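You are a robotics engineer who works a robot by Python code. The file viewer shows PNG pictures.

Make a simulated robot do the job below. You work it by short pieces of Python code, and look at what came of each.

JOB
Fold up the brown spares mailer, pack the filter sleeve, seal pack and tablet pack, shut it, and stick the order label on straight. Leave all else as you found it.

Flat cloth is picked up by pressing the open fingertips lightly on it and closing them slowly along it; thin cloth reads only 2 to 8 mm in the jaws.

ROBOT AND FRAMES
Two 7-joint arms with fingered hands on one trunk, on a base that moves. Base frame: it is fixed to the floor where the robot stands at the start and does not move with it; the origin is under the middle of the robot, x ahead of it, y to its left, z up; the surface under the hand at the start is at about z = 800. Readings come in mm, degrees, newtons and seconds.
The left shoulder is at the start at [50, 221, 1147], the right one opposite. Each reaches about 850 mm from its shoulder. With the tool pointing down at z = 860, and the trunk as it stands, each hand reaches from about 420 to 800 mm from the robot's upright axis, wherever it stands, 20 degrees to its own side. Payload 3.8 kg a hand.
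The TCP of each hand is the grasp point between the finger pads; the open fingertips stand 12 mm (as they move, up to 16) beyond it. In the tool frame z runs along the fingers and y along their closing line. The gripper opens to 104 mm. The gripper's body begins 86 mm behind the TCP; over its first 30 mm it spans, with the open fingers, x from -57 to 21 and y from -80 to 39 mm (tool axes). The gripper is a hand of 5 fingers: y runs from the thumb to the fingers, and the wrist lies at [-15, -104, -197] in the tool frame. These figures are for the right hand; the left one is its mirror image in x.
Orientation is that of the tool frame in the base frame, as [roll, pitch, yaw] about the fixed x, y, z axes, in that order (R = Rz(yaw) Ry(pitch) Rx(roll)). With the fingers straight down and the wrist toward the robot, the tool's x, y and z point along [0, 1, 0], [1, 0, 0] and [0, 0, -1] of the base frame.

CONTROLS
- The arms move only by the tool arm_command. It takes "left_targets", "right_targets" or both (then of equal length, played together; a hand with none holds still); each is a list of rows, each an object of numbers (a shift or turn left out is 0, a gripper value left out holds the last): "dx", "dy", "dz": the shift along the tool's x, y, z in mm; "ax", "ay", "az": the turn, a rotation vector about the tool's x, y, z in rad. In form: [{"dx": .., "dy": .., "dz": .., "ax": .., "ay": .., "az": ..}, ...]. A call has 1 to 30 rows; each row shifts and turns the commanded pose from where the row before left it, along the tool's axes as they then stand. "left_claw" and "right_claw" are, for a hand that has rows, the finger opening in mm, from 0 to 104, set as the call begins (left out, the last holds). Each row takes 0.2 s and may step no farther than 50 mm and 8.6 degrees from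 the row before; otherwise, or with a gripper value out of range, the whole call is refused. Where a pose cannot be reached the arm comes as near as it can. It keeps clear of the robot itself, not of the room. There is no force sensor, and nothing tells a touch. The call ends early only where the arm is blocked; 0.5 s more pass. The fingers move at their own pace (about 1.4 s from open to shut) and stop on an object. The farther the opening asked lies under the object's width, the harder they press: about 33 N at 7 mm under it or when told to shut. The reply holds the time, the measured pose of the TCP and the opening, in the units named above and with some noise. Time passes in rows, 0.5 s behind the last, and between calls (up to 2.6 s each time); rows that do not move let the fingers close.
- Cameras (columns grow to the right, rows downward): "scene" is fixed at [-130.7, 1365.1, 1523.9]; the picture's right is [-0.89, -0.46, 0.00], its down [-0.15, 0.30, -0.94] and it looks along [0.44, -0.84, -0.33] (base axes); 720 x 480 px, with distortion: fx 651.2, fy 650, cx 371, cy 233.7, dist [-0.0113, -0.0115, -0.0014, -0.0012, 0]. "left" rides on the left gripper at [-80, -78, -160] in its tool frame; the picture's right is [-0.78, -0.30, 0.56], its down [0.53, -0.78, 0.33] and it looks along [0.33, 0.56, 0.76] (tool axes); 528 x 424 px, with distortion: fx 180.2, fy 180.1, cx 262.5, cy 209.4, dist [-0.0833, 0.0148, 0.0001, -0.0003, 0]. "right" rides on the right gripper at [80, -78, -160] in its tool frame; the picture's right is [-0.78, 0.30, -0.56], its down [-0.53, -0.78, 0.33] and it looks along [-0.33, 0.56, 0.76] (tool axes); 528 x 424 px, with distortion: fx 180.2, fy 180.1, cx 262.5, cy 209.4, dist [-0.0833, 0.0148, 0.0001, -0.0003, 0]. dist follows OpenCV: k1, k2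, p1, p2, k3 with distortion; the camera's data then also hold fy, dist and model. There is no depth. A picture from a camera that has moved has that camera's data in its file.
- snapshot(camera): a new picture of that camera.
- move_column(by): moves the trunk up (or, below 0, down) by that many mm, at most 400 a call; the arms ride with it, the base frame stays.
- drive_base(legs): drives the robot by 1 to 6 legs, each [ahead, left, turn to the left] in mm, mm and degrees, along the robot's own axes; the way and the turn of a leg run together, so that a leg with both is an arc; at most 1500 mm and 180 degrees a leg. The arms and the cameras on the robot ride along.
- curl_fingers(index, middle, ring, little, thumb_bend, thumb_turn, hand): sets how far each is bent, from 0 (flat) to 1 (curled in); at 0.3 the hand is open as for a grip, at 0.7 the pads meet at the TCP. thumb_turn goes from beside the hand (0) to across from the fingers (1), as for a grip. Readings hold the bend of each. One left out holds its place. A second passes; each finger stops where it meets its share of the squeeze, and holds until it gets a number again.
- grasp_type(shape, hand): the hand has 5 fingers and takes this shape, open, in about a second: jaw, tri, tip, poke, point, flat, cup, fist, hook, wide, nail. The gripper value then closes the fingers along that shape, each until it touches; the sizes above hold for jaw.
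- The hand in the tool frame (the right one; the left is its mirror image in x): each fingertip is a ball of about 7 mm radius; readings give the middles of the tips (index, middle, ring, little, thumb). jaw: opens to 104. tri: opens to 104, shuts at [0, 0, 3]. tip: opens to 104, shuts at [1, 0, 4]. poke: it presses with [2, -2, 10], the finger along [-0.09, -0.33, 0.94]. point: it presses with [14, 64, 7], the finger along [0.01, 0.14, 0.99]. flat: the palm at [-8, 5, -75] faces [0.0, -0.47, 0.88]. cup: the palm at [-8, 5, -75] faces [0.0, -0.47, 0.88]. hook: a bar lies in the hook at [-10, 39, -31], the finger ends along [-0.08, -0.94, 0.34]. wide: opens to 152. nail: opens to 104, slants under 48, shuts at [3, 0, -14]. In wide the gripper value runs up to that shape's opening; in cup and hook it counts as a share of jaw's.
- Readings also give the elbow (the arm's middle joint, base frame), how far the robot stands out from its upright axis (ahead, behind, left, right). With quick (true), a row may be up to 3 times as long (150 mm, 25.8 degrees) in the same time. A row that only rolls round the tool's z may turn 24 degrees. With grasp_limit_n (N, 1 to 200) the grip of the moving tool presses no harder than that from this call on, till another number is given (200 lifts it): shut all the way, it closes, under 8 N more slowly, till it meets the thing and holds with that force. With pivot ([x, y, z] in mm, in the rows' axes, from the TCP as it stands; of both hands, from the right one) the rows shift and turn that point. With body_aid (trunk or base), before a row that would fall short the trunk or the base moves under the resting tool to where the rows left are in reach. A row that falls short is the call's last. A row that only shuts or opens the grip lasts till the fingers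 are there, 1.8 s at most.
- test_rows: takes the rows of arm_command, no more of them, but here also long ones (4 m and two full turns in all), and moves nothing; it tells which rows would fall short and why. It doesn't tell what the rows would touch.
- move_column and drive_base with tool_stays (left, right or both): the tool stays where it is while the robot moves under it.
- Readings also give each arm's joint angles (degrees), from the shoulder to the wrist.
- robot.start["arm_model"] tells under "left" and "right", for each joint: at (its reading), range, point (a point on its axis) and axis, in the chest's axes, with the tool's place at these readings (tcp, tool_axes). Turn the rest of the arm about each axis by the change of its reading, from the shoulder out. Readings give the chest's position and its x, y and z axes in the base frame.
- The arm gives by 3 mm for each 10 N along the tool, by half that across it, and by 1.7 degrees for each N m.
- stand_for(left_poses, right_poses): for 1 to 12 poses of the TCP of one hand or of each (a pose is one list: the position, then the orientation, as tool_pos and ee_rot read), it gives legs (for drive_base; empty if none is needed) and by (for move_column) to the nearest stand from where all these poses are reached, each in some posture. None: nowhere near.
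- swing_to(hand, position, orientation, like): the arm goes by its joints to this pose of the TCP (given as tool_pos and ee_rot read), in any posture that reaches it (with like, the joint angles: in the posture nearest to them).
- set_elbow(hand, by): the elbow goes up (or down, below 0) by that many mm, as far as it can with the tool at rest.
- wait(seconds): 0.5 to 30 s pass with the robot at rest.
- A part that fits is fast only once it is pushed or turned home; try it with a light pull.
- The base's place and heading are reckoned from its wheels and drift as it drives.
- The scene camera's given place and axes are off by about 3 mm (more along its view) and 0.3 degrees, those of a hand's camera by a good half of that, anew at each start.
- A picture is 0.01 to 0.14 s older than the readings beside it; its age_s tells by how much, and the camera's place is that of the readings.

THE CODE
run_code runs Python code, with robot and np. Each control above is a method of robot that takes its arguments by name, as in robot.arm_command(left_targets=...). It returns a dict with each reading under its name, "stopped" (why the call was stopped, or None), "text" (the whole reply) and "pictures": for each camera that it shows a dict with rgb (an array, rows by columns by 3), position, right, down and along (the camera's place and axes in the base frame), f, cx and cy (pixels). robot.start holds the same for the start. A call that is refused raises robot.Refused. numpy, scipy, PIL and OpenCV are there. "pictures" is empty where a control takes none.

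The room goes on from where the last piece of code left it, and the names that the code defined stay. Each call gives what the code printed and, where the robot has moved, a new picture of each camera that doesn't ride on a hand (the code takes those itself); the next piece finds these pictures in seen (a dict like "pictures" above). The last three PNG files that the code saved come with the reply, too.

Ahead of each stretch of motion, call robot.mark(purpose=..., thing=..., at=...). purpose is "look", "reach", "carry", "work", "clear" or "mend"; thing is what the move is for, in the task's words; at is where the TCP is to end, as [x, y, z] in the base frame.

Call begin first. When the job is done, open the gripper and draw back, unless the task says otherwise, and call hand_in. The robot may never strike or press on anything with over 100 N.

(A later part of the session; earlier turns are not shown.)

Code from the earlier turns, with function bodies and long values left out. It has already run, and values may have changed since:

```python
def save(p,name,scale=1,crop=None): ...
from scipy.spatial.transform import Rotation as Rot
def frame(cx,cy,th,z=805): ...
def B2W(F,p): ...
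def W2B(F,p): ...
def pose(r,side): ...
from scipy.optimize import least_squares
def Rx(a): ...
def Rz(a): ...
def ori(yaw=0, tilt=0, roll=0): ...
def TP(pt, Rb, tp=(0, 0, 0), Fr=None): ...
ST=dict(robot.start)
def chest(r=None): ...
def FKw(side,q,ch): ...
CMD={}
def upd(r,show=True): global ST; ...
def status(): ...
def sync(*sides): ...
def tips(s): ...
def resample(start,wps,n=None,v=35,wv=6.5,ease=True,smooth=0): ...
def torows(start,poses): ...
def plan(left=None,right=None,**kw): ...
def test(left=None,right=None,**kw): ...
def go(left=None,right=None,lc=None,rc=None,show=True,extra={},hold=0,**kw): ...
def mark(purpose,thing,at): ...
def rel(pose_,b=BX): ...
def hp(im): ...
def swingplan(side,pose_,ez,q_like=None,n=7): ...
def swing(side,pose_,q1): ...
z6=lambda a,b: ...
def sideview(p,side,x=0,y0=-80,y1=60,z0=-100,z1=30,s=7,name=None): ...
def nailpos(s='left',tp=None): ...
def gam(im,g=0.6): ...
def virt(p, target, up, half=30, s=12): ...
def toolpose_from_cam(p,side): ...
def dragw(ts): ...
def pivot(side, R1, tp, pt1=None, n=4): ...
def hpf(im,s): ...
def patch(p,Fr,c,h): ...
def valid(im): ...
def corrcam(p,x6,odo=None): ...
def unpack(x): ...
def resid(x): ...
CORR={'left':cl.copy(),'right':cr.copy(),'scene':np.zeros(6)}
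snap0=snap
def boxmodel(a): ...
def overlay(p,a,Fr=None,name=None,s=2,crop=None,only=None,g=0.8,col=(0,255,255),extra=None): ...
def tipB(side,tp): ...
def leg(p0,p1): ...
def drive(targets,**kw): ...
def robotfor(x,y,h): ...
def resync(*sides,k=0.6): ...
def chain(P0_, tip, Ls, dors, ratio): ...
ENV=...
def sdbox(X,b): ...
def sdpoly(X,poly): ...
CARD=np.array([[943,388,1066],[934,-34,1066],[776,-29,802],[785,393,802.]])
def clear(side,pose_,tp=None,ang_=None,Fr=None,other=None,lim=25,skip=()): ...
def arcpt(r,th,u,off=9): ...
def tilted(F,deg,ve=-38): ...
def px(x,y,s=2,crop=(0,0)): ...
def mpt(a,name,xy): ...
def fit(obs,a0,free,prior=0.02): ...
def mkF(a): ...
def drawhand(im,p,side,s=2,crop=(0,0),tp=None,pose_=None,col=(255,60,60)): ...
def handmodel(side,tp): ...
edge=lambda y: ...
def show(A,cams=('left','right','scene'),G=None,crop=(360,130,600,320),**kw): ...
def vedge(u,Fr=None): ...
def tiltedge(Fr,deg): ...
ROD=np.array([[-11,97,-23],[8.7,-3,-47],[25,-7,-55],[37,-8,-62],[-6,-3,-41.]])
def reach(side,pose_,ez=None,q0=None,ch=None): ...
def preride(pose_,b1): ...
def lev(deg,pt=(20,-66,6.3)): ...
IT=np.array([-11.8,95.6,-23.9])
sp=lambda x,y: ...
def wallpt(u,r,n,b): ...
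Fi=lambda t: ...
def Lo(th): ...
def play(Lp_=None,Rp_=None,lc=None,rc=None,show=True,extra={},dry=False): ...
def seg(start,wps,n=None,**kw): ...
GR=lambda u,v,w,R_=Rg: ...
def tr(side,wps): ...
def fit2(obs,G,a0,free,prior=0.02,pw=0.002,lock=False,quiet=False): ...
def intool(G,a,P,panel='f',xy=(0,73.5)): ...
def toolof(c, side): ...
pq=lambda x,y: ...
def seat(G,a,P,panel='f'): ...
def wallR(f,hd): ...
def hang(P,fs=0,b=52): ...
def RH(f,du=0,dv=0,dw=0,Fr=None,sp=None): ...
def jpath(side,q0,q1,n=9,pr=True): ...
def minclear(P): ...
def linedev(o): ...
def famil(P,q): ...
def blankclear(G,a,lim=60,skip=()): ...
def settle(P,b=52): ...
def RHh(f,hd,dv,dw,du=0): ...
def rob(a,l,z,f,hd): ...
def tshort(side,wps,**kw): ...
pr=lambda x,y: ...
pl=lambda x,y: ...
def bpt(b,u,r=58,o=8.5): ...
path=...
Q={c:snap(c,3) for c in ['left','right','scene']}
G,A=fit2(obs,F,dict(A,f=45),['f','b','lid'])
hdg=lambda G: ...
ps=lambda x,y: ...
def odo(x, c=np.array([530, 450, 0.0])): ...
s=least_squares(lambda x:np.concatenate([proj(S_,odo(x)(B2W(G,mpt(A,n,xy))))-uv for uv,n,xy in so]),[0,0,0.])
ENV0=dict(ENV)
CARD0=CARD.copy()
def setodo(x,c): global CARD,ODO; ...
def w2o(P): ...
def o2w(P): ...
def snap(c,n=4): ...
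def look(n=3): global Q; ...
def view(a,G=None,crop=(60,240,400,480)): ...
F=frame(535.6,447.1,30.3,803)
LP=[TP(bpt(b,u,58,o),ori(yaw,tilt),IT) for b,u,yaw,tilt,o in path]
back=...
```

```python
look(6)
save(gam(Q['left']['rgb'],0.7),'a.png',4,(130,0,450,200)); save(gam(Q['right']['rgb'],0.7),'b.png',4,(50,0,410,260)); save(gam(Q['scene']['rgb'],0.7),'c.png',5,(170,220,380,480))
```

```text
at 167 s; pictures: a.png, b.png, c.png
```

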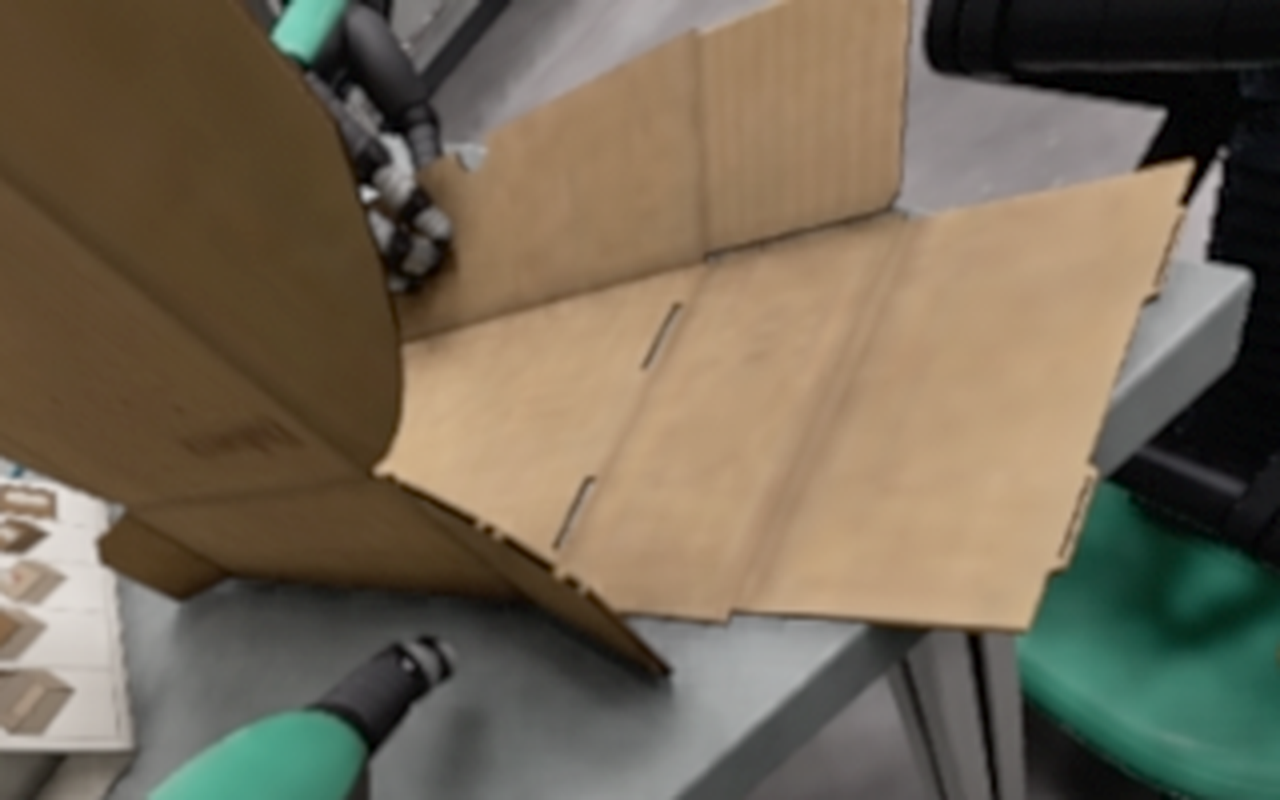

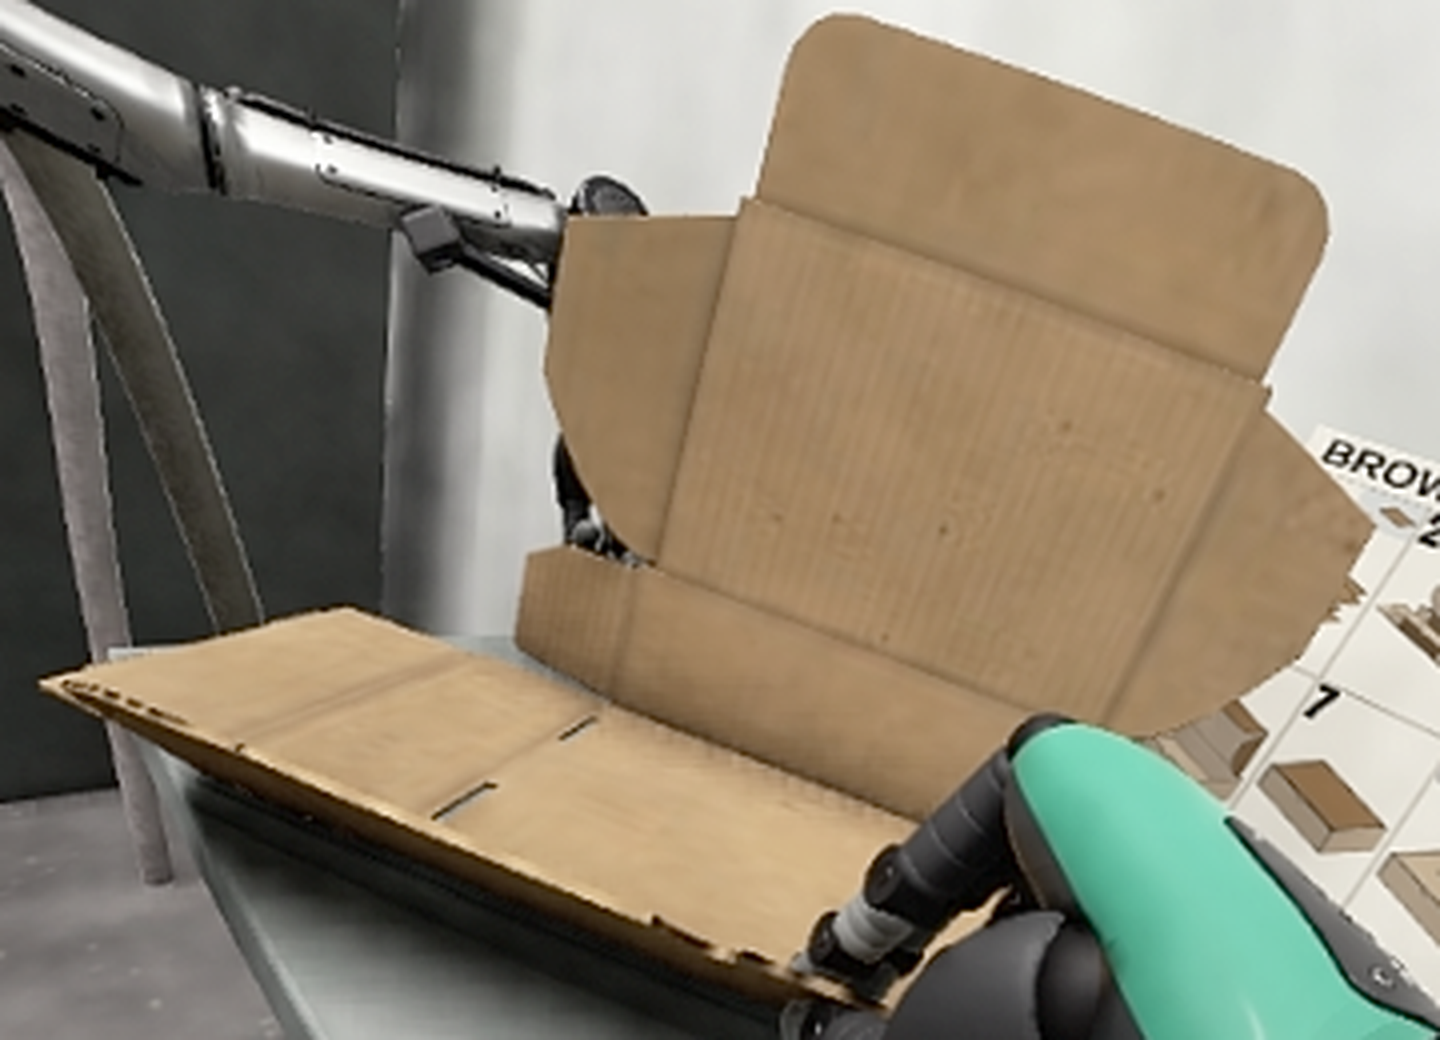

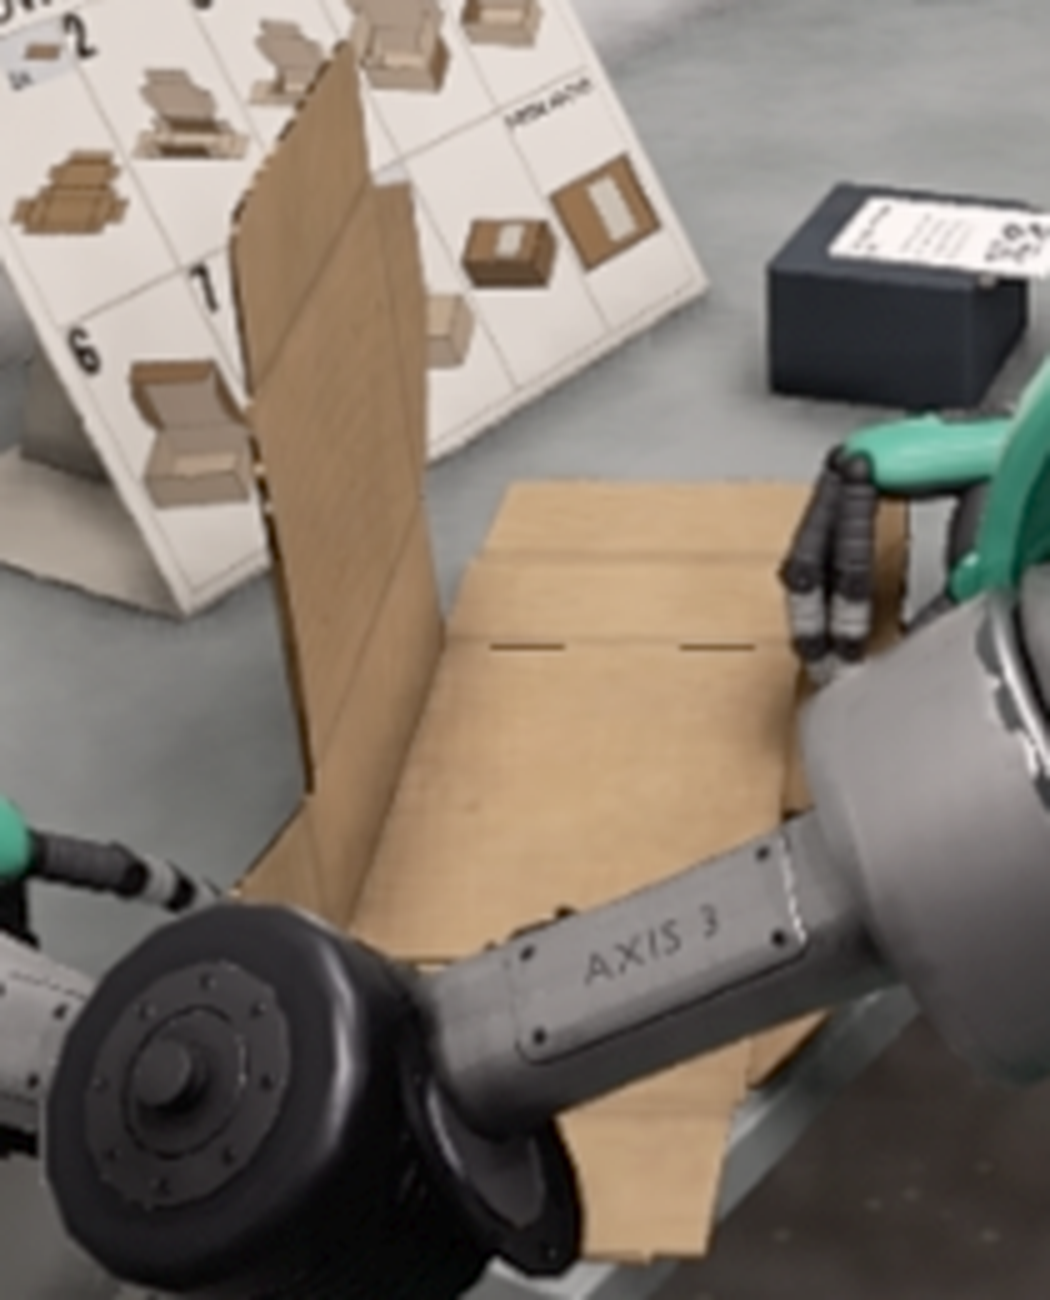

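```python
R_,L_,S_=Q['right'],Q['left'],Q['scene']
pl=lambda x,y:px(x,y,4,(130,0)); pr=lambda x,y:px(x,y,4,(50,0)); ps=lambda x,y:px(x,y,5,(170,220))
obs=[(L_,pl(*u),*k) for u,k in [((1194,158),('iL',(-73,71))),((1029,630),('iL',(73,71))),((706,262),('base',(-121.5,-78.5))),((661,336),('base',(-116.5,-41))),((574,513),('base',(-116.5,41))),((696,30),('f',(-120,73.5))),((380,470),('b',(-120,73.5))),((670,678),('bL',(3,74))),((180,601),('bR',(3,74))),((100,558),('bR',(56,74))),((226,578),('base',(121.5,78.5))),((726,622),('sL',(78.5,73.5)))]]
obs+=[(R_,pr(*u),*k) for u,k in [((610,698),('base',(-121.5,78.5))),((745,199),('lid',(-111,152))),((1270,388),('lid',(111,152))),((567,217),('dL',(126,63))),((1376,526),('dR',(126,63))),((350,606),('iL',(73,71))),((654,917),('f',(-11,73.5))),((464,801),('base',(-116.5,-41))),((578,728),('base',(-116.5,41))),((516,645),('bL',(3,74))),((527,555),('bL',(56,74)))]]
obs+=[(S_,ps(*u),*k) for u,k in [((512,483),('iR',(73,71))),((528,648),('base',(116.5,41))),((717,648),('base',(116.5,-41))),((707,1254),('iL',(-73,71))),((410,184),('dR',(126,63)))]]
G,A=fit2(obs,F,dict(A,b=83,lid=0,bL=-25,bR=-25),['f','b','lid','bL','bR','dL','dR']); intool(G,A,pose(ST,'right'))
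print('heading',hdg(G), B2W(G,boxmodel(A)[0]['base']).round(1), B2W(G,mpt(A,'bL',(3,74))),B2W(G,mpt(A,'bR',(3,74))))
overlay(L_,A,G,'a.png',4,(130,0,450,200)); overlay(R_,A,G,'b.png',4,(50,0,410,260));
```

```text
O [533.7 443.5 802. ] rot [ 0.3  0.2 -1.5] {'f': 48.2, 'b': 85.5, 'lid': 2.1, 'bL': -18.4, 'bR': -14.3, 'dL': 12.6, 'dR': -1.7} res [-2.5  1.2 -2.  -0.9 -0.2  0.4 -0.7  0.7 -0.5 -0.1 -0.9 -1.1  1.5  0.4  0.8  0.7 -0.2 -0.2 -0.5 -0.   3.8  0.4 -1.5 -1.6 -1.2  1.  -1.4 -0.7 -1.   1.   0.9
 -1.  -1.4 -1.6 -1.5  0.3 -1.6 -0.  -0.  -0.7 -0.4  0.1 -0.6 -0.1  0.4 -1.7  0.2  1.3  0.5  0.3  0.   0.6 -1.2 -1.4  0.7 -0.7]
TCP in panel f [32.1 40.9  9.8] panel axes in tool [[-0.91, -0.02, -0.41], [0.4, -0.26, -0.88], [0.09, 0.97, -0.24]]
heading 28.78934761990934 [[406.4 512.2 802.7]
 [523.4 299.2 801.4]
 [661.  374.8 801.3]
 [544.  587.8 802.6]] [531.5 659.3 804.2] [711.  322.2 802.5]
at 167 s; pictures: a.png, b.png
```

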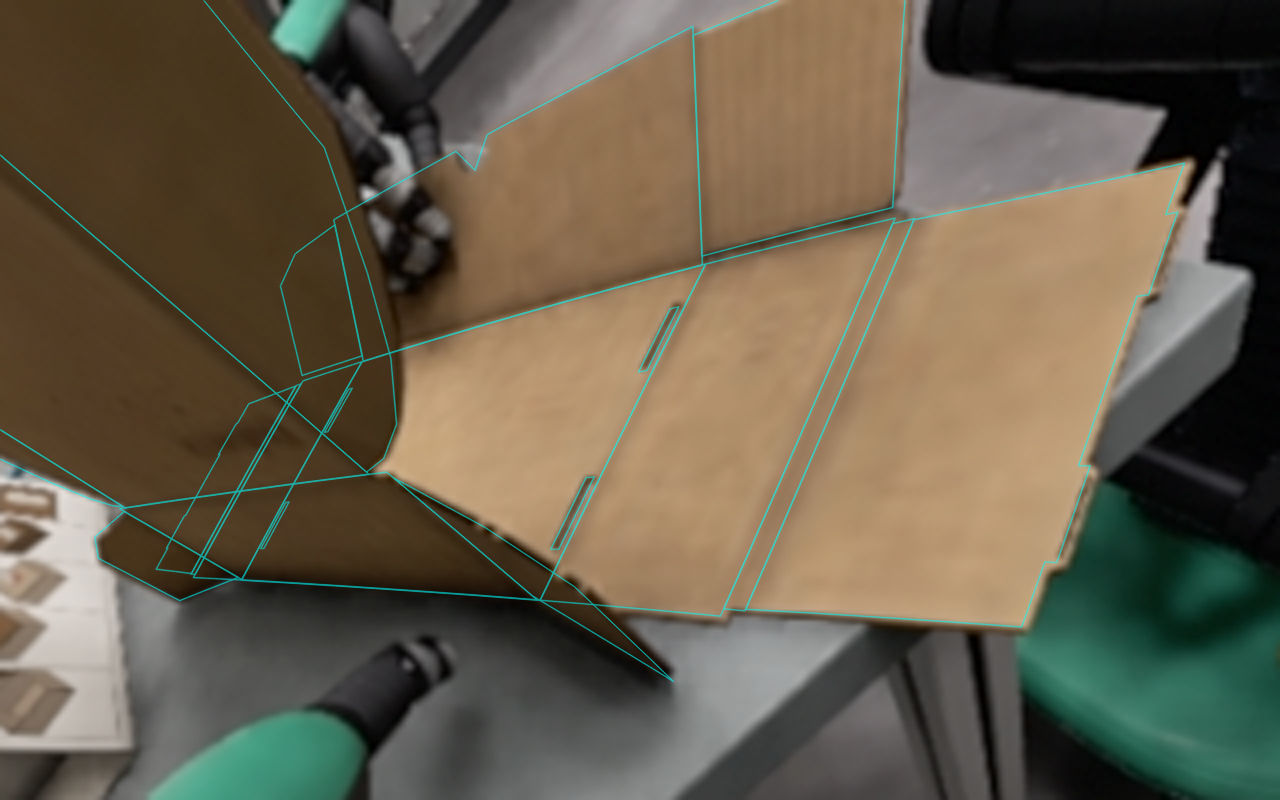

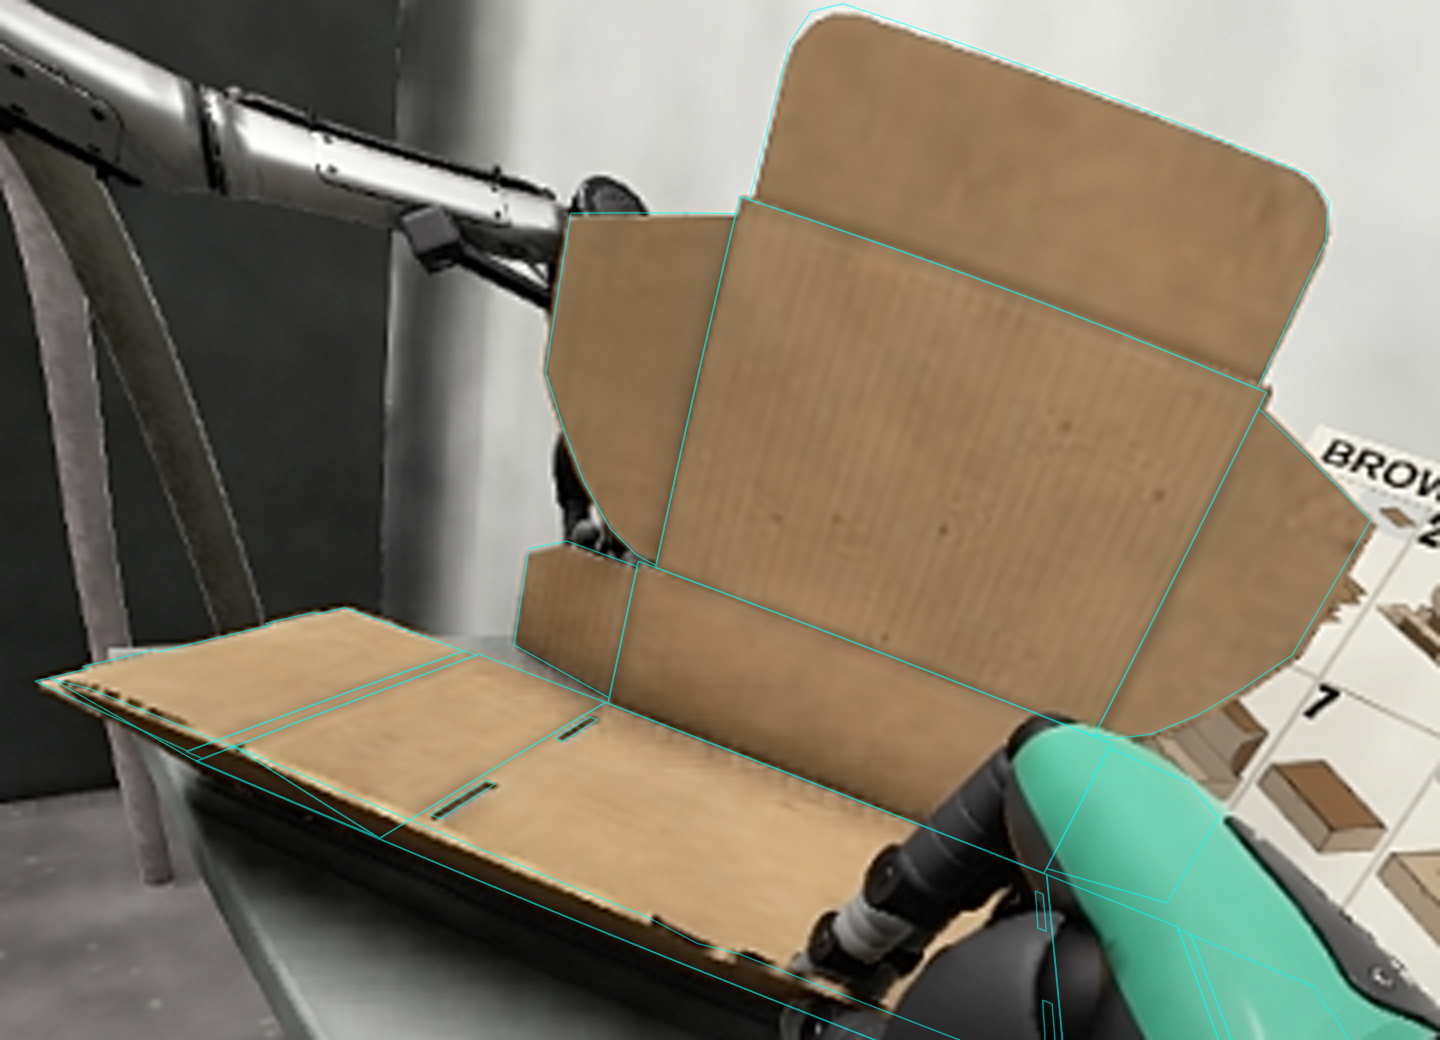

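```python
F=frame(533.7,443.5,28.8,803)
pR,RR=pose(ST,'right'); print(W2B(F,pR)); RRb=F['R'].T@RR
def RW(f,rot,y=41,o=8,u=32,dw=0,dv=0):
    t=np.radians(f); return B2W(F,[u,-78.5-y*np.cos(t)+o*np.sin(t)+dv,y*np.sin(t)+o*np.cos(t)+dw]),F['R']@Rx(-rot)@RRb
Rw=[RW(62,17),RW(76,35),RW(90,54)]
print(tshort('right',Rw)); print(tshort('right',Rw+[RW(105,75)]))
for P,f in zip(Rw,(62,76,90)): print(reach('right',P,1000),'|',reach('right',P,1000,np.array([20,50,-30,110,70,-50,0.])),clear('right',P,None,dict(A,f=f),lim=20,skip=('f',)))
def ept(side,fb,al,rho=52,w=40,o=8.5):
    s=-1 if side=='L' else 1; g=1 if fb=='b' else -1; t=np.radians(al)
    return np.array([s*(120+rho*np.cos(t)+o*np.sin(t)), g*(78.5+(3 if fb=='b' else 0)-rho*np.sin(t)+o*np.cos(t)), w])
eb=[(-20,-110,-3,18),(0,-105,-3,8.5),(30,-98,-4,8.5),(60,-90,-6,8.5),(90,-80,-8,8.5),(120,-68,-10,8.5),(150,-58,-12,7)]
for al,yaw,tilt,o in eb:
    P=TP(ept('L','b',al,o=o),ori(yaw,tilt),IT); print('b',al,reach('left',P,1020),clear('left',P,ROD,dict(A,f=90,bL=al),other=(Rw[-1],None),lim=16))
ef=[(0,-70,-5,20),(30,-78,-5,8.5),(60,-86,-6,8.5),(90,-95,-10,8.5),(120,-103,-14,8.5),(150,-110,-18,7)]
for al,yaw,tilt,o in ef:
    P=TP(ept('L','f',al,o=o),ori(yaw,tilt),IT); print('f',al,reach('left',P,1020),clear('left',P,ROD,dict(A,f=90,bL=88,fL=al),other=(Rw[-1],None),lim=16))
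```

```text
[ 32.2 -98.5  35.9]
10: right hand would fall short: row 9 (row 9: joint 6, 7 at its end (1 is at the shoulder); short by 3.0 mm and 6.0 degrees; another posture of the arm r
13: right hand would fall short: row 8, 9, 10, 11, 12, 13 (row 8: joint 6, 7 at its end (1 is at the shoulder); short by 2.0 mm and 3.0 degrees; another p
q [ 125   67 -147  121  -62    6  172] e 1/1 el [ 209.   27. 1176.] | q [ 16  62 -25 122  77 -42   8] e 0/0 el [ 129.   38. 1000.] 
q [ 128   52 -147  110  -43   21  172] e 5/4 el [ 264.   71. 1215.] | q [ 39  56 -40 113  76 -64  19] e 0/0 el [ 194.   59. 1000.] 
q [ 125   35 -147   94  -28   41  172] e 7/6 el [ 316.  135. 1231.] | q [ 54  44 -49  99  78 -85  24] e 0/0 el [ 257.  101. 1000.] 
b -20 q [ 55  52 -48  86  93 -75 -60] e 0/0 el [ 245.  947. 1020.] bL:index 8
b 0 q [ 47  58 -44  99  91 -70 -50] e 0/0 el [ 212.  969. 1020.] bL:index 1
b 30 q [ 39  62 -39 111  84 -66 -36] e 0/0 el [ 186.  981. 1020.] bL:index 0
b 60 q [ 38  62 -41 120  74 -65 -18] e 0/0 el [ 182.  982. 1020.] bL:index -0
b 90 q [ 44  60 -49 125  63 -67   4] e 0/0 el [ 199.  975. 1020.] bL:index -1
b 120 q [ 54  55 -60 127  54 -73  26] e 0/0 el [ 233.  956. 1020.] bL:index -1 | dL:palm 9
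b 150 q [ 61  48 -66 122  51 -79  39] e 0/0 el [ 266.  930. 1020.] bL:index -2 | dL:palm -5,little 1,ring 14
f 0 q [ 36  64 -57 144  47 -69  30] e 31/8 el [ 172.  984. 1017.] fL:index 11
f 30 q [ 17  67 -33 144  52 -64  13] e 6/1 el [ 130.  996. 1020.] fL:index -1
f 60 q [ 28  66 -39 137  61 -64   1] e 0/0 el [ 156.  991. 1020.] fL:index -1
f 90 q [ 47  59 -52 126  70 -70  -9] e 0/0 el [ 209.  970. 1020.] fL:index -1
f 120 q [ 58  50 -60 118  73 -77 -15] e 0/0 el [ 256.  939. 1020.] fL:index -0 | dL:palm 14
f 150 q [ 64  42 -64 112  73 -83 -18] e 0/0 el [ 290.  906. 1020.] fL:index -1 | bL:ring 3,little 6,middle 7
at 167 s; pictures: scene
```

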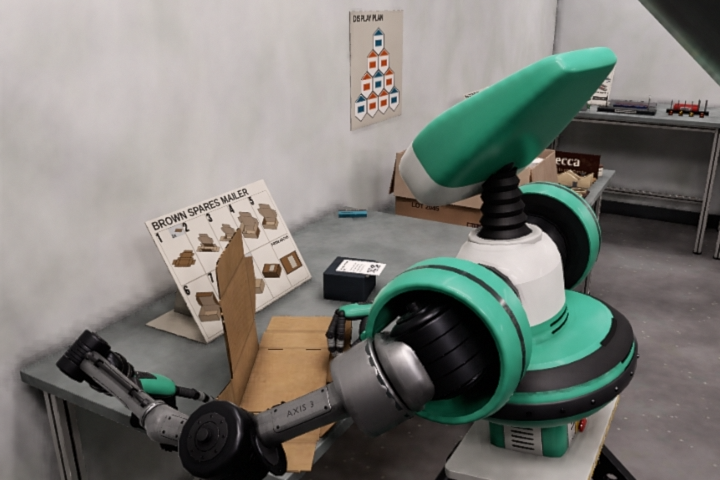

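```python
eb=[(-20,-115,-2,20),(0,-106,-3,8.5),(30,-96,-3,8.5),(60,-84,-4,8.5),(90,-70,-4,8.5),(120,-56,-4,8),(152,-44,-4,6)]
Lw=[]
for al,yaw,tilt,o in eb:
    P=TP(ept('L','b',al,o=o,w=42),ori(yaw,tilt),IT); Lw.append(P); print('b',al,reach('left',P,1020),clear('left',P,ROD,dict(A,bL=al),other=(pose(ST,'right'),None),lim=16))
Lback=[TP(ept('L','b',120,o=9,w=42),ori(-56,-4),IT),TP(ept('L','b',85,o=14,w=42),ori(-66,-5),IT),TP([-172,10,55],ori(-74,-8),IT)]
print(tshort('left',Lw+Lback,v=26,wv=7))
mark('work','left back ear of the mailer',Lw[-1][0])
resync('left')
go(left=Lw,v=26,wv=7.5,show=False); Pm=snap('right',2); Pm2=snap('left',2); status(); print(tips('left')[0])
go(left=Lback,v=32,wv=7.5)
look(); save(gam(Pm['rgb'],0.7),'a.png',3,(50,0,410,260)); save(gam(Q['right']['rgb'],0.7),'b.png',3,(50,0,410,260)); save(gam(Q['left']['rgb'],0.7),'c.png',2)
```

```text
b -20 q [ 58  49 -49  81  95 -78 -67] e 0/0 el [ 259.  937. 1020.] bL:index 11
b 0 q [ 48  57 -44  98  91 -71 -51] e 0/0 el [ 215.  967. 1020.] bL:index 1
b 30 q [ 36  62 -37 112  84 -65 -34] e 0/0 el [ 179.  983. 1020.] bL:index 0
b 60 q [ 32  64 -37 124  70 -62 -10] e 0/0 el [ 167.  988. 1020.] bL:index -0
b 90 q [ 39  63 -50 132  52 -63  20] e 0/0 el [ 183.  982. 1020.] bL:index -0
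b 120 q [ 54  56 -67 133  39 -71  47] e 0/0 el [ 228.  959. 1020.] bL:index -1
b 152 q [ 63  47 -76 128  34 -79  64] e 0/0 el [ 271.  925. 1020.] bL:index -3
19: every row is in reach
left box [-152.   -10.5   22.6] err [ 0.8 -0.7 -2.2] aerr [-0.1 -0.3 -0.2] w 91.2 elbow [200.4, 868.6, 905.5] q [ 30.  31. -44. 128.  19. -91.  40.]
right box [ 32.2 -99.5  34.7] err [ 0.4 -1.6  0.2] aerr [ 0.  -0.1 -0.1] w 0.4 elbow [115.9, 10.7, 1061.8] q [ 16.  78. -40. 123. -60.   8. 141.]
[-68.7  55.7  49.9]
left box [-269.4   -6.3   45.5] err [ 0.1 -0.6  0.9] aerr [ 0.2 -0.3 -0.2] w 85.2 elbow [142.0, 987.5, 1002.2] q [ 19.  62. -25. 138.  58. -73.   8.]
right box [ 32.2 -99.5  34.6] err [ 0.4 -1.6  0.1] aerr [ 0.  -0.1 -0.1] w 0.4 elbow [116.8, 12.1, 1064.3] q [ 16.  77. -40. 123. -60.   8. 141.]
at 172 s; pictures: scene, a.png, b.png, c.png
```

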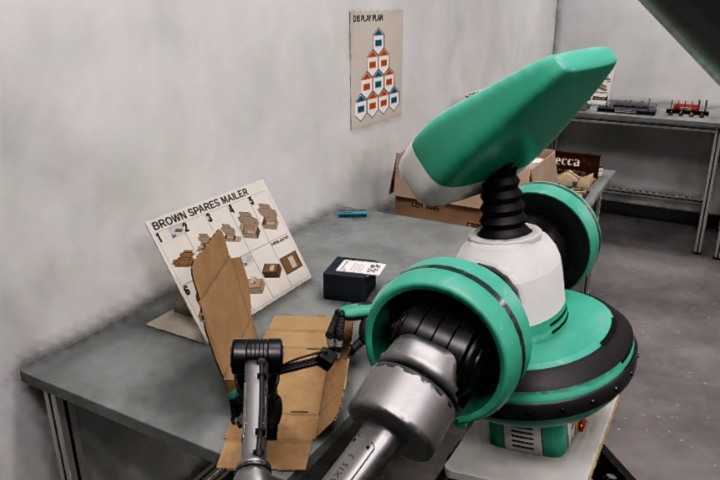

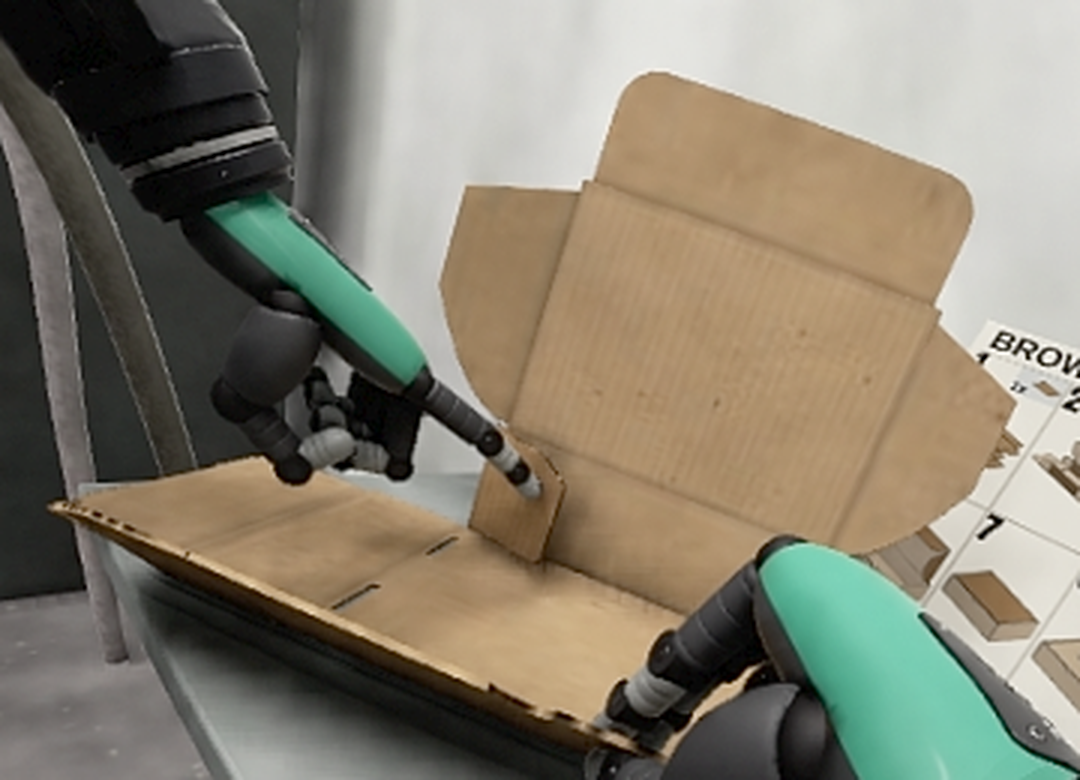

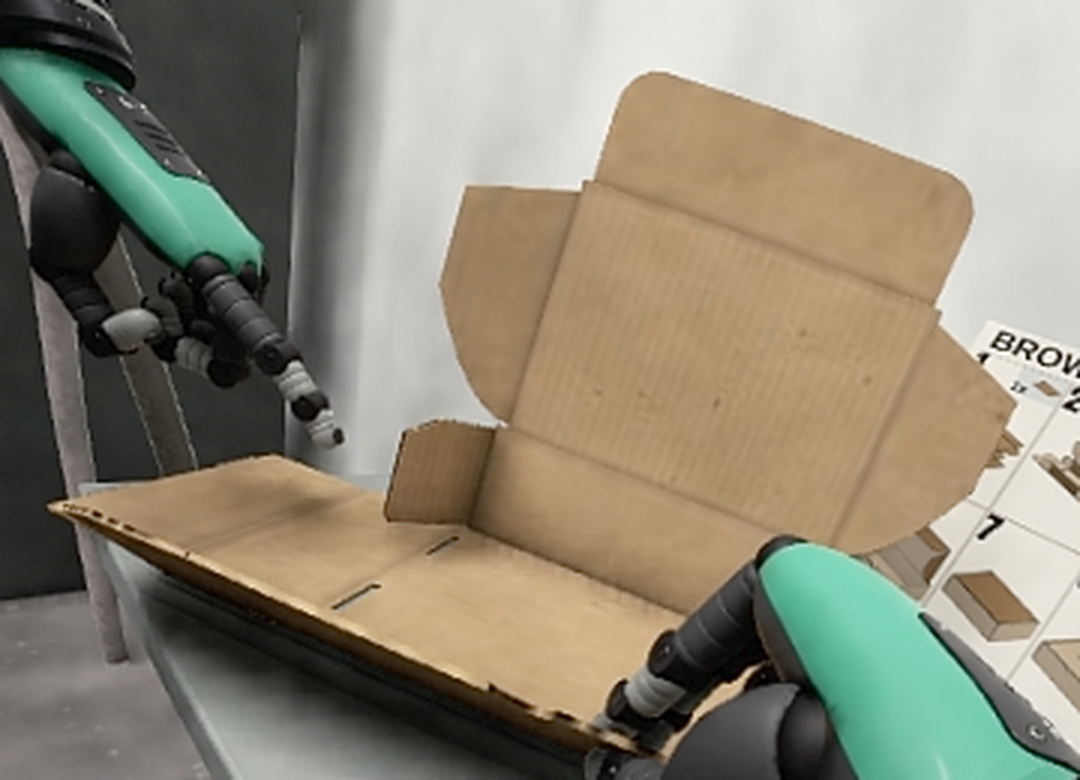

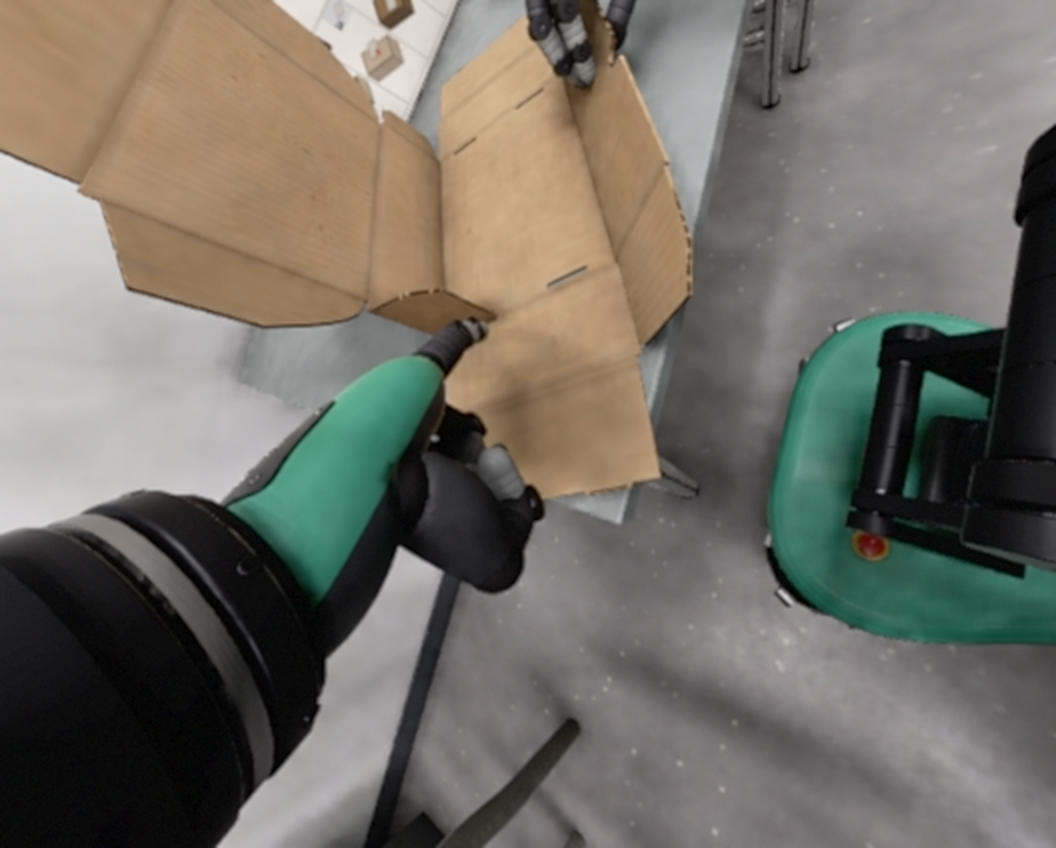

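```python
R_,L_=Q['right'],Q['left']; pr=lambda x,y:px(x,y,3,(50,0))
com=[((470,524),('base',(-121.5,78.5))),((586,180),('lid',(-111,152))),((941,312),('lid',(111,152))),((466,185),('dL',(126,63))),((1016,402),('dR',(126,63))),((273,454),('iL',(73,71))),((490,684),('f',(-11,73.5))),((354,596),('base',(-116.5,-41))),((442,545),('base',(-116.5,41)))]
ol=[(L_,px(*u),*k) for u,k in [((660,476),('iL',(-73,71))),((618,263),('base',(-121.5,-78.5))),((567,276),('base',(-116.5,-41))),((530,99),('base',(116.5,-41))),((465,146),('base',(116.5,41))),((668,163),('f',(-120,73.5))),((79,190),('lid',(-111,152))),((127,289),('dL',(126,63))),((442,92),('iR',(73,71)))]]
obs=[(R_,pr(*u),*k) for u,k in com+[((386,519),('bL',(3,74))),((403,433),('bL',(56,74)))]]+ol+[(L_,px(496,318),'bL',(3,74)),(L_,px(442,289),'bL',(56,74))]
G,A=fit2(obs,F,dict(A,b=75,bL=65),['f','b','lid','bL','dL','dR']); intool(G,A,pose(ST,'right')); print(hdg(G))
fit2([(Pm,pr(*u),*k) for u,k in com+[((542,563),('bL',(3,74))),((565,481),('bL',(56,74)))]],G,dict(A,bL=140),['bL'],pw=5);
view(A,G)
```

```text
O [536.5 441.2 801.6] rot [ 0.2 -0.3 -1.6] {'f': 49.4, 'b': 77.3, 'lid': 0.6, 'bL': 75.0, 'dL': 14.4, 'dR': 0.3} res [-2.1  1.1 -0.6  0.3 -1.1  0.1  0.8 -0.6 -0.2 -1.4  0.1  0.5 -0.9  0.   0.8  0.6 -0.1  0.6 -1.4  0.6  0.3 -1.3 -0.3 -0.6 -1.5 -0.4 -0.3  1.3 -0.4  1.   0.5
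  0.3 -0.4 -0.4  3.  -0.8 -2.3 -0.  -0.  -1.7  2.2 -0.2 -0.5 -0.2]
TCP in panel f [31.7 41.7  7.7] panel axes in tool [[-0.91, -0.04, -0.42], [0.41, -0.24, -0.88], [0.06, 0.97, -0.24]]
27.174908647003896
O [536.5 441.2 801.6] rot [ 0.1  0.  -0. ] {'bL': 153.8} res [-2.1  0.9 -0.3  0.1 -0.9  0.3  1.1 -0.9 -0.1 -1.1  0.1  0.1 -0.8  0.   0.9  0.4 -0.1  0.4 -0.9  0.8  0.5  1. ]
at 172 s; pictures: a.png, b.png, c.png
```

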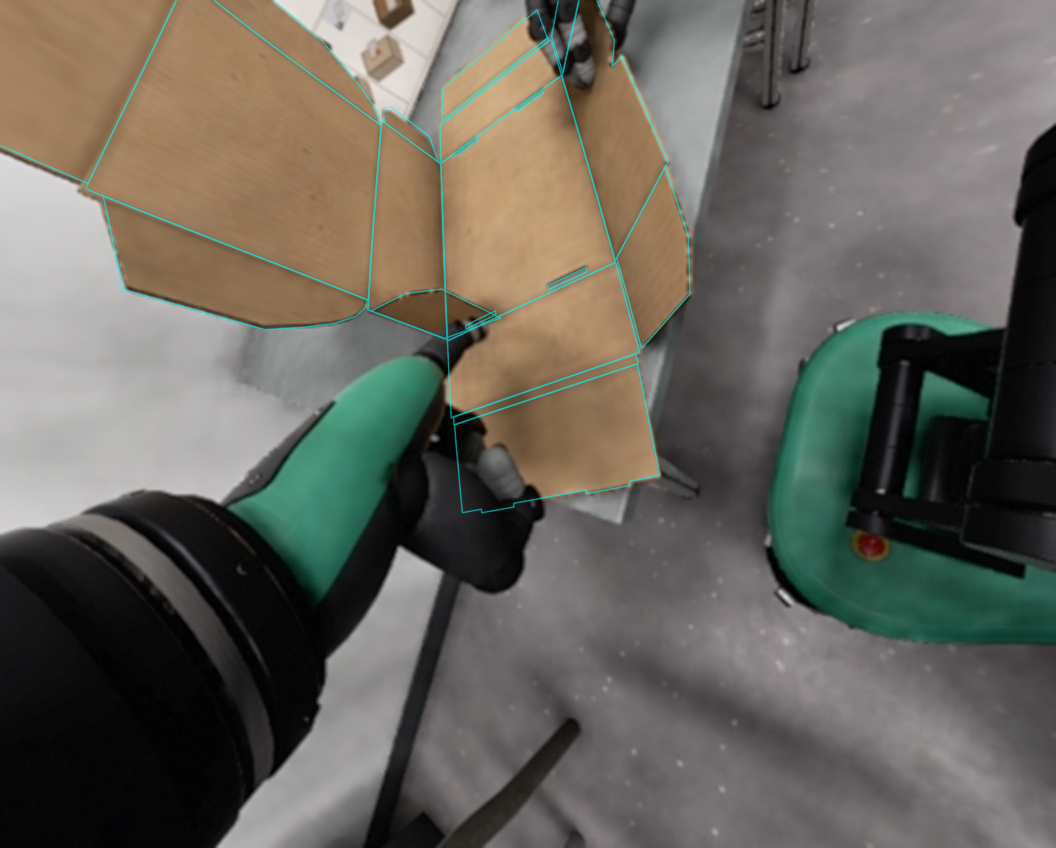

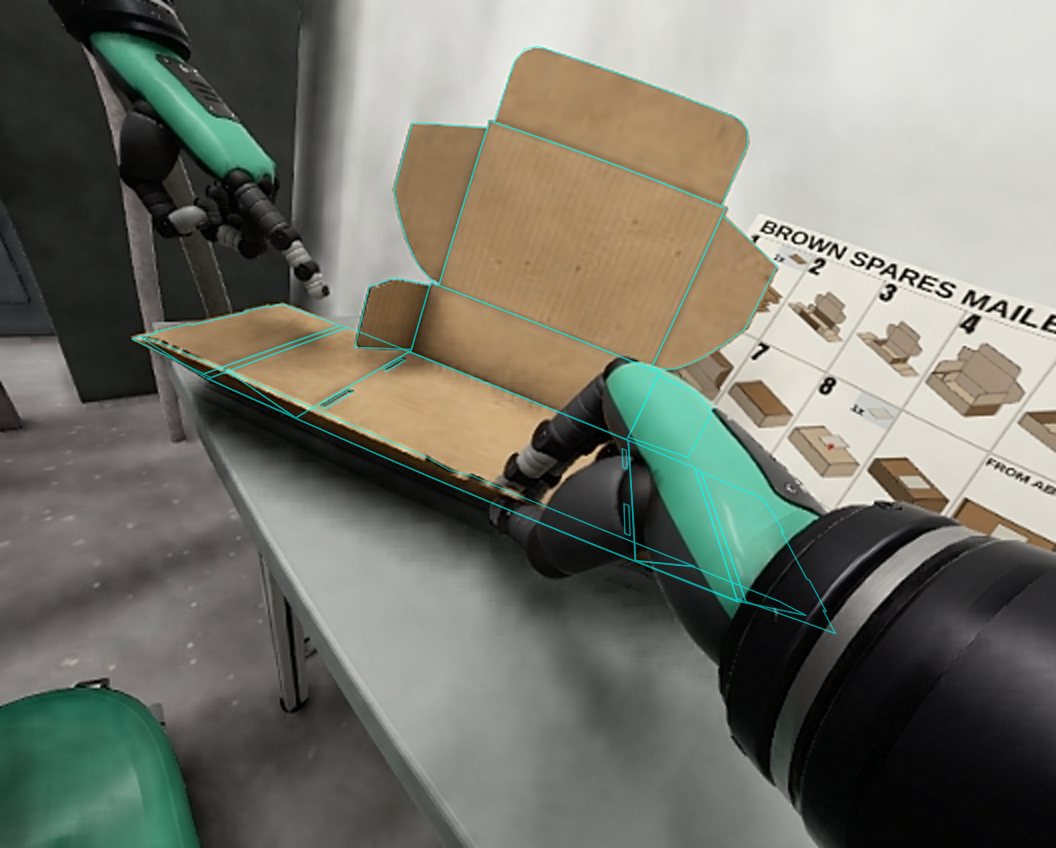

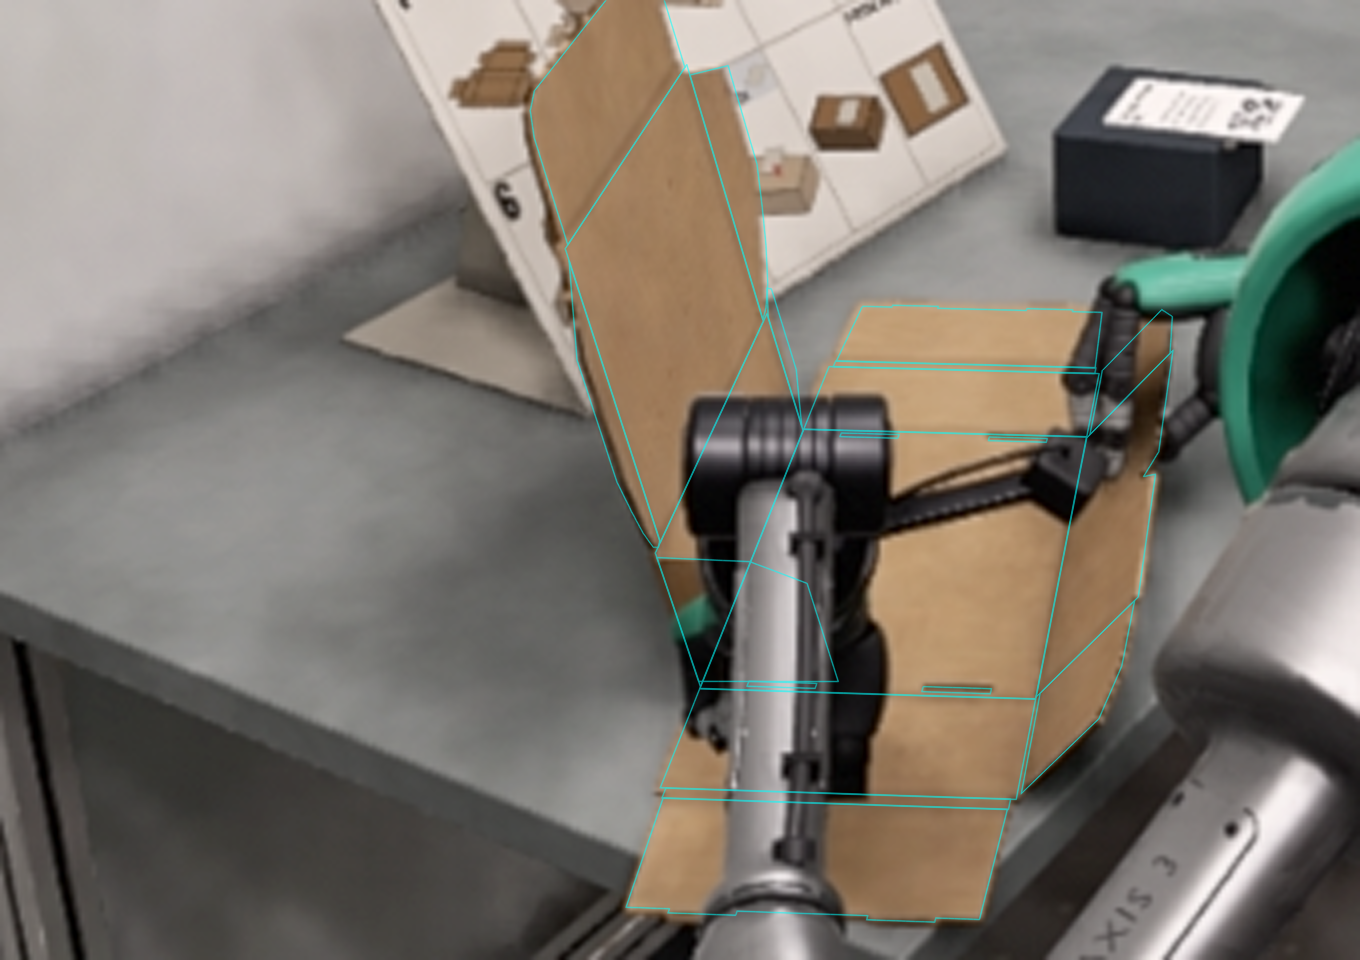

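```python
F=frame(536.5,441.2,27.2,803)
q0=np.array(ST['right_joint angles']); pR,RR=CMD['right']; RRb=F['R'].T@RR; print(W2B(F,pR))
def wristpose(q5,q6):
    # tool pose with the TCP and the elbow's height as now
    def f(x):
        q=np.r_[x[:4],q5,q6,x[4]]; p,R,pts=FKw('right',q,chest())
        ax=RF[:,2]; rv=Rot.from_matrix(R@RF.T).as_rotvec()
        return np.r_[p-pF,(pts[3][2]-eF),200*rv@FL,0.01*(x[:4]-q0[:4])]
    s=least_squares(f,np.r_[q0[:4],q0[4]+q0[6]-q5]); q=np.r_[s.x[:4],q5,q6,s.x[4]]
    R=FKw('right',q,chest())[1]; return pR,R@RF.T@RR
pF,RF,ptsF=FKw('right',q0,chest()); eF=ptsF[3][2]; FL=RF@np.array([0,0.47,0.88])
for q5,q6 in ((-60,0),(-60,-4),(-15,-4),(30,-4),(77,-4),(77,-10)):
    P=wristpose(q5,q6); print(q5,q6,(np.degrees(Rot.from_matrix(P[1]@RR.T).as_rotvec())@F['R']).round(1))
def dry(side,poses):
    t=robot.test_rows(**{side+'_targets':torows(CMD[side],poses)})['text'].split('\n')[0]; return t[:140]
tail=[RW(62,17),RW(76,35),RW(90,54),RW(105,72)]
for rad in (2,4,7):
    loop=[wristpose(*x) for x in ((-60,2),(-60,-rad),(-15,-rad),(30,-rad),(77,-rad),(77,-rad-6))]
    print(rad,dry('right',loop+seg(loop[-1],tail)))
```

```text
[ 31.2 -98.5  34.5]
-60 0 [ 3.1 -1.1 -4.1]
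-60 -4 [ 4.6 -1.7 -6.1]
-15 -4 [ 2.9 -2.5 -6.1]
30 -4 [ 1.4 -2.5 -4.9]
77 -4 [ 0.8 -1.7 -3.1]
77 -10 [-2.8 -2.6 -1.8]
2 right hand would fall short: row 14, 15, 16, 17, 18 (row 14: joint 6, 7 at its end (1 is at the shoulder); short by 3.0 mm and 6.0 degrees; 
4 right hand would fall short: row 14, 15, 16, 17, 18 (row 14: joint 6, 7 at its end (1 is at the shoulder); short by 3.0 mm and 6.0 degrees; 
7 every row is in reach
at 172 s; pictures: scene
```

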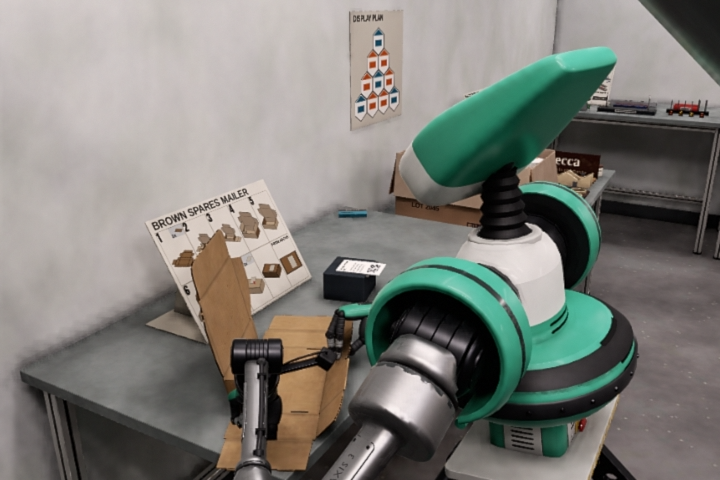

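```python
def movedF(F0,piv,dh,d):
    c=B2W(F0,piv); c[2]=F0['O'][2]; O=c+Rz(dh)@(F0['O']-c)+[d[0],d[1],0]; return frame(O[0],O[1],hdg(F0)+dh,F0['O'][2])
def RWf(Fr,f,rot,y=42,o=8,u=31.5,dw=0):
    t=np.radians(f); return B2W(Fr,[u,-78.5-y*np.cos(t)+o*np.sin(t),y*np.sin(t)+o*np.cos(t)+dw]),Fr['R']@Rx(-rot)@RRb
Fa=movedF(F,(31,-98,0),-8,(0,0)); F2=movedF(F,(31,-98,0),-10,(22,10))
Rp=[RWf(movedF(F,(31,-98,0),-3.5,(0,0)),47,-3),RWf(Fa,46,-6),RWf(Fa,47,-3),RWf(Fa,48,0),RWf(Fa,50,3),RWf(Fa,54,8)]
Rp+=seg(Rp[-1],[RWf(F2,66,24),RWf(F2,77,40),RWf(F2,86,52)],ease=False)
print(len(Rp),dry('right',Rp+seg(Rp[-1],[RWf(F2,105,72)])))
print(blankclear(F2,dict(A,f=86),90,('table',)))
Lw=[TP([-205,5,100],ori(-85,-12),IT),TP([-200,-100,100],ori(-100,-14),IT,F2),TP(ept('L','f',0,o=24,w=45),ori(-97,-12),IT,F2)]
for P in Lw: print(reach('left',P,1020),clear('left',P,ROD,dict(A,f=86),Fr=F2,lim=25))
Lp=seg(CMD['left'],Lw,n=len(Rp)+3,smooth=1); print(dry('left',Lp))
for P,f in zip(Lp[5::2],(54,66,77,86,86,86)): print(W2B(F2,P[0]+P[1]@IT).round(0),clear('left',P,ROD,dict(A,f=f),Fr=F2,lim=25))
```

```text
13 every row is in reach
{'card': (57, 'bR'), 'disp': (87, 'iR')}
q [ 25  64 -17 133  77 -84  -9] e 0/0 el [ 155.  991. 1020.] 
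q [ 42  59 -32 126  84 -90 -31] e 0/0 el [ 200.  975. 1020.] 
q [ 43  60 -45 124  78 -77 -28] e 0/0 el [ 199.  975. 1020.] fL:index 8
every row is in reach
[-211.  -70.  100.] 
[-206.  -80.  100.] 
[-202.  -90.  100.] 
[-198. -101.   95.] 
[-184. -101.   68.] fL:index 11
[-172. -103.   45.] fL:index 8
at 172 s; pictures: scene
```

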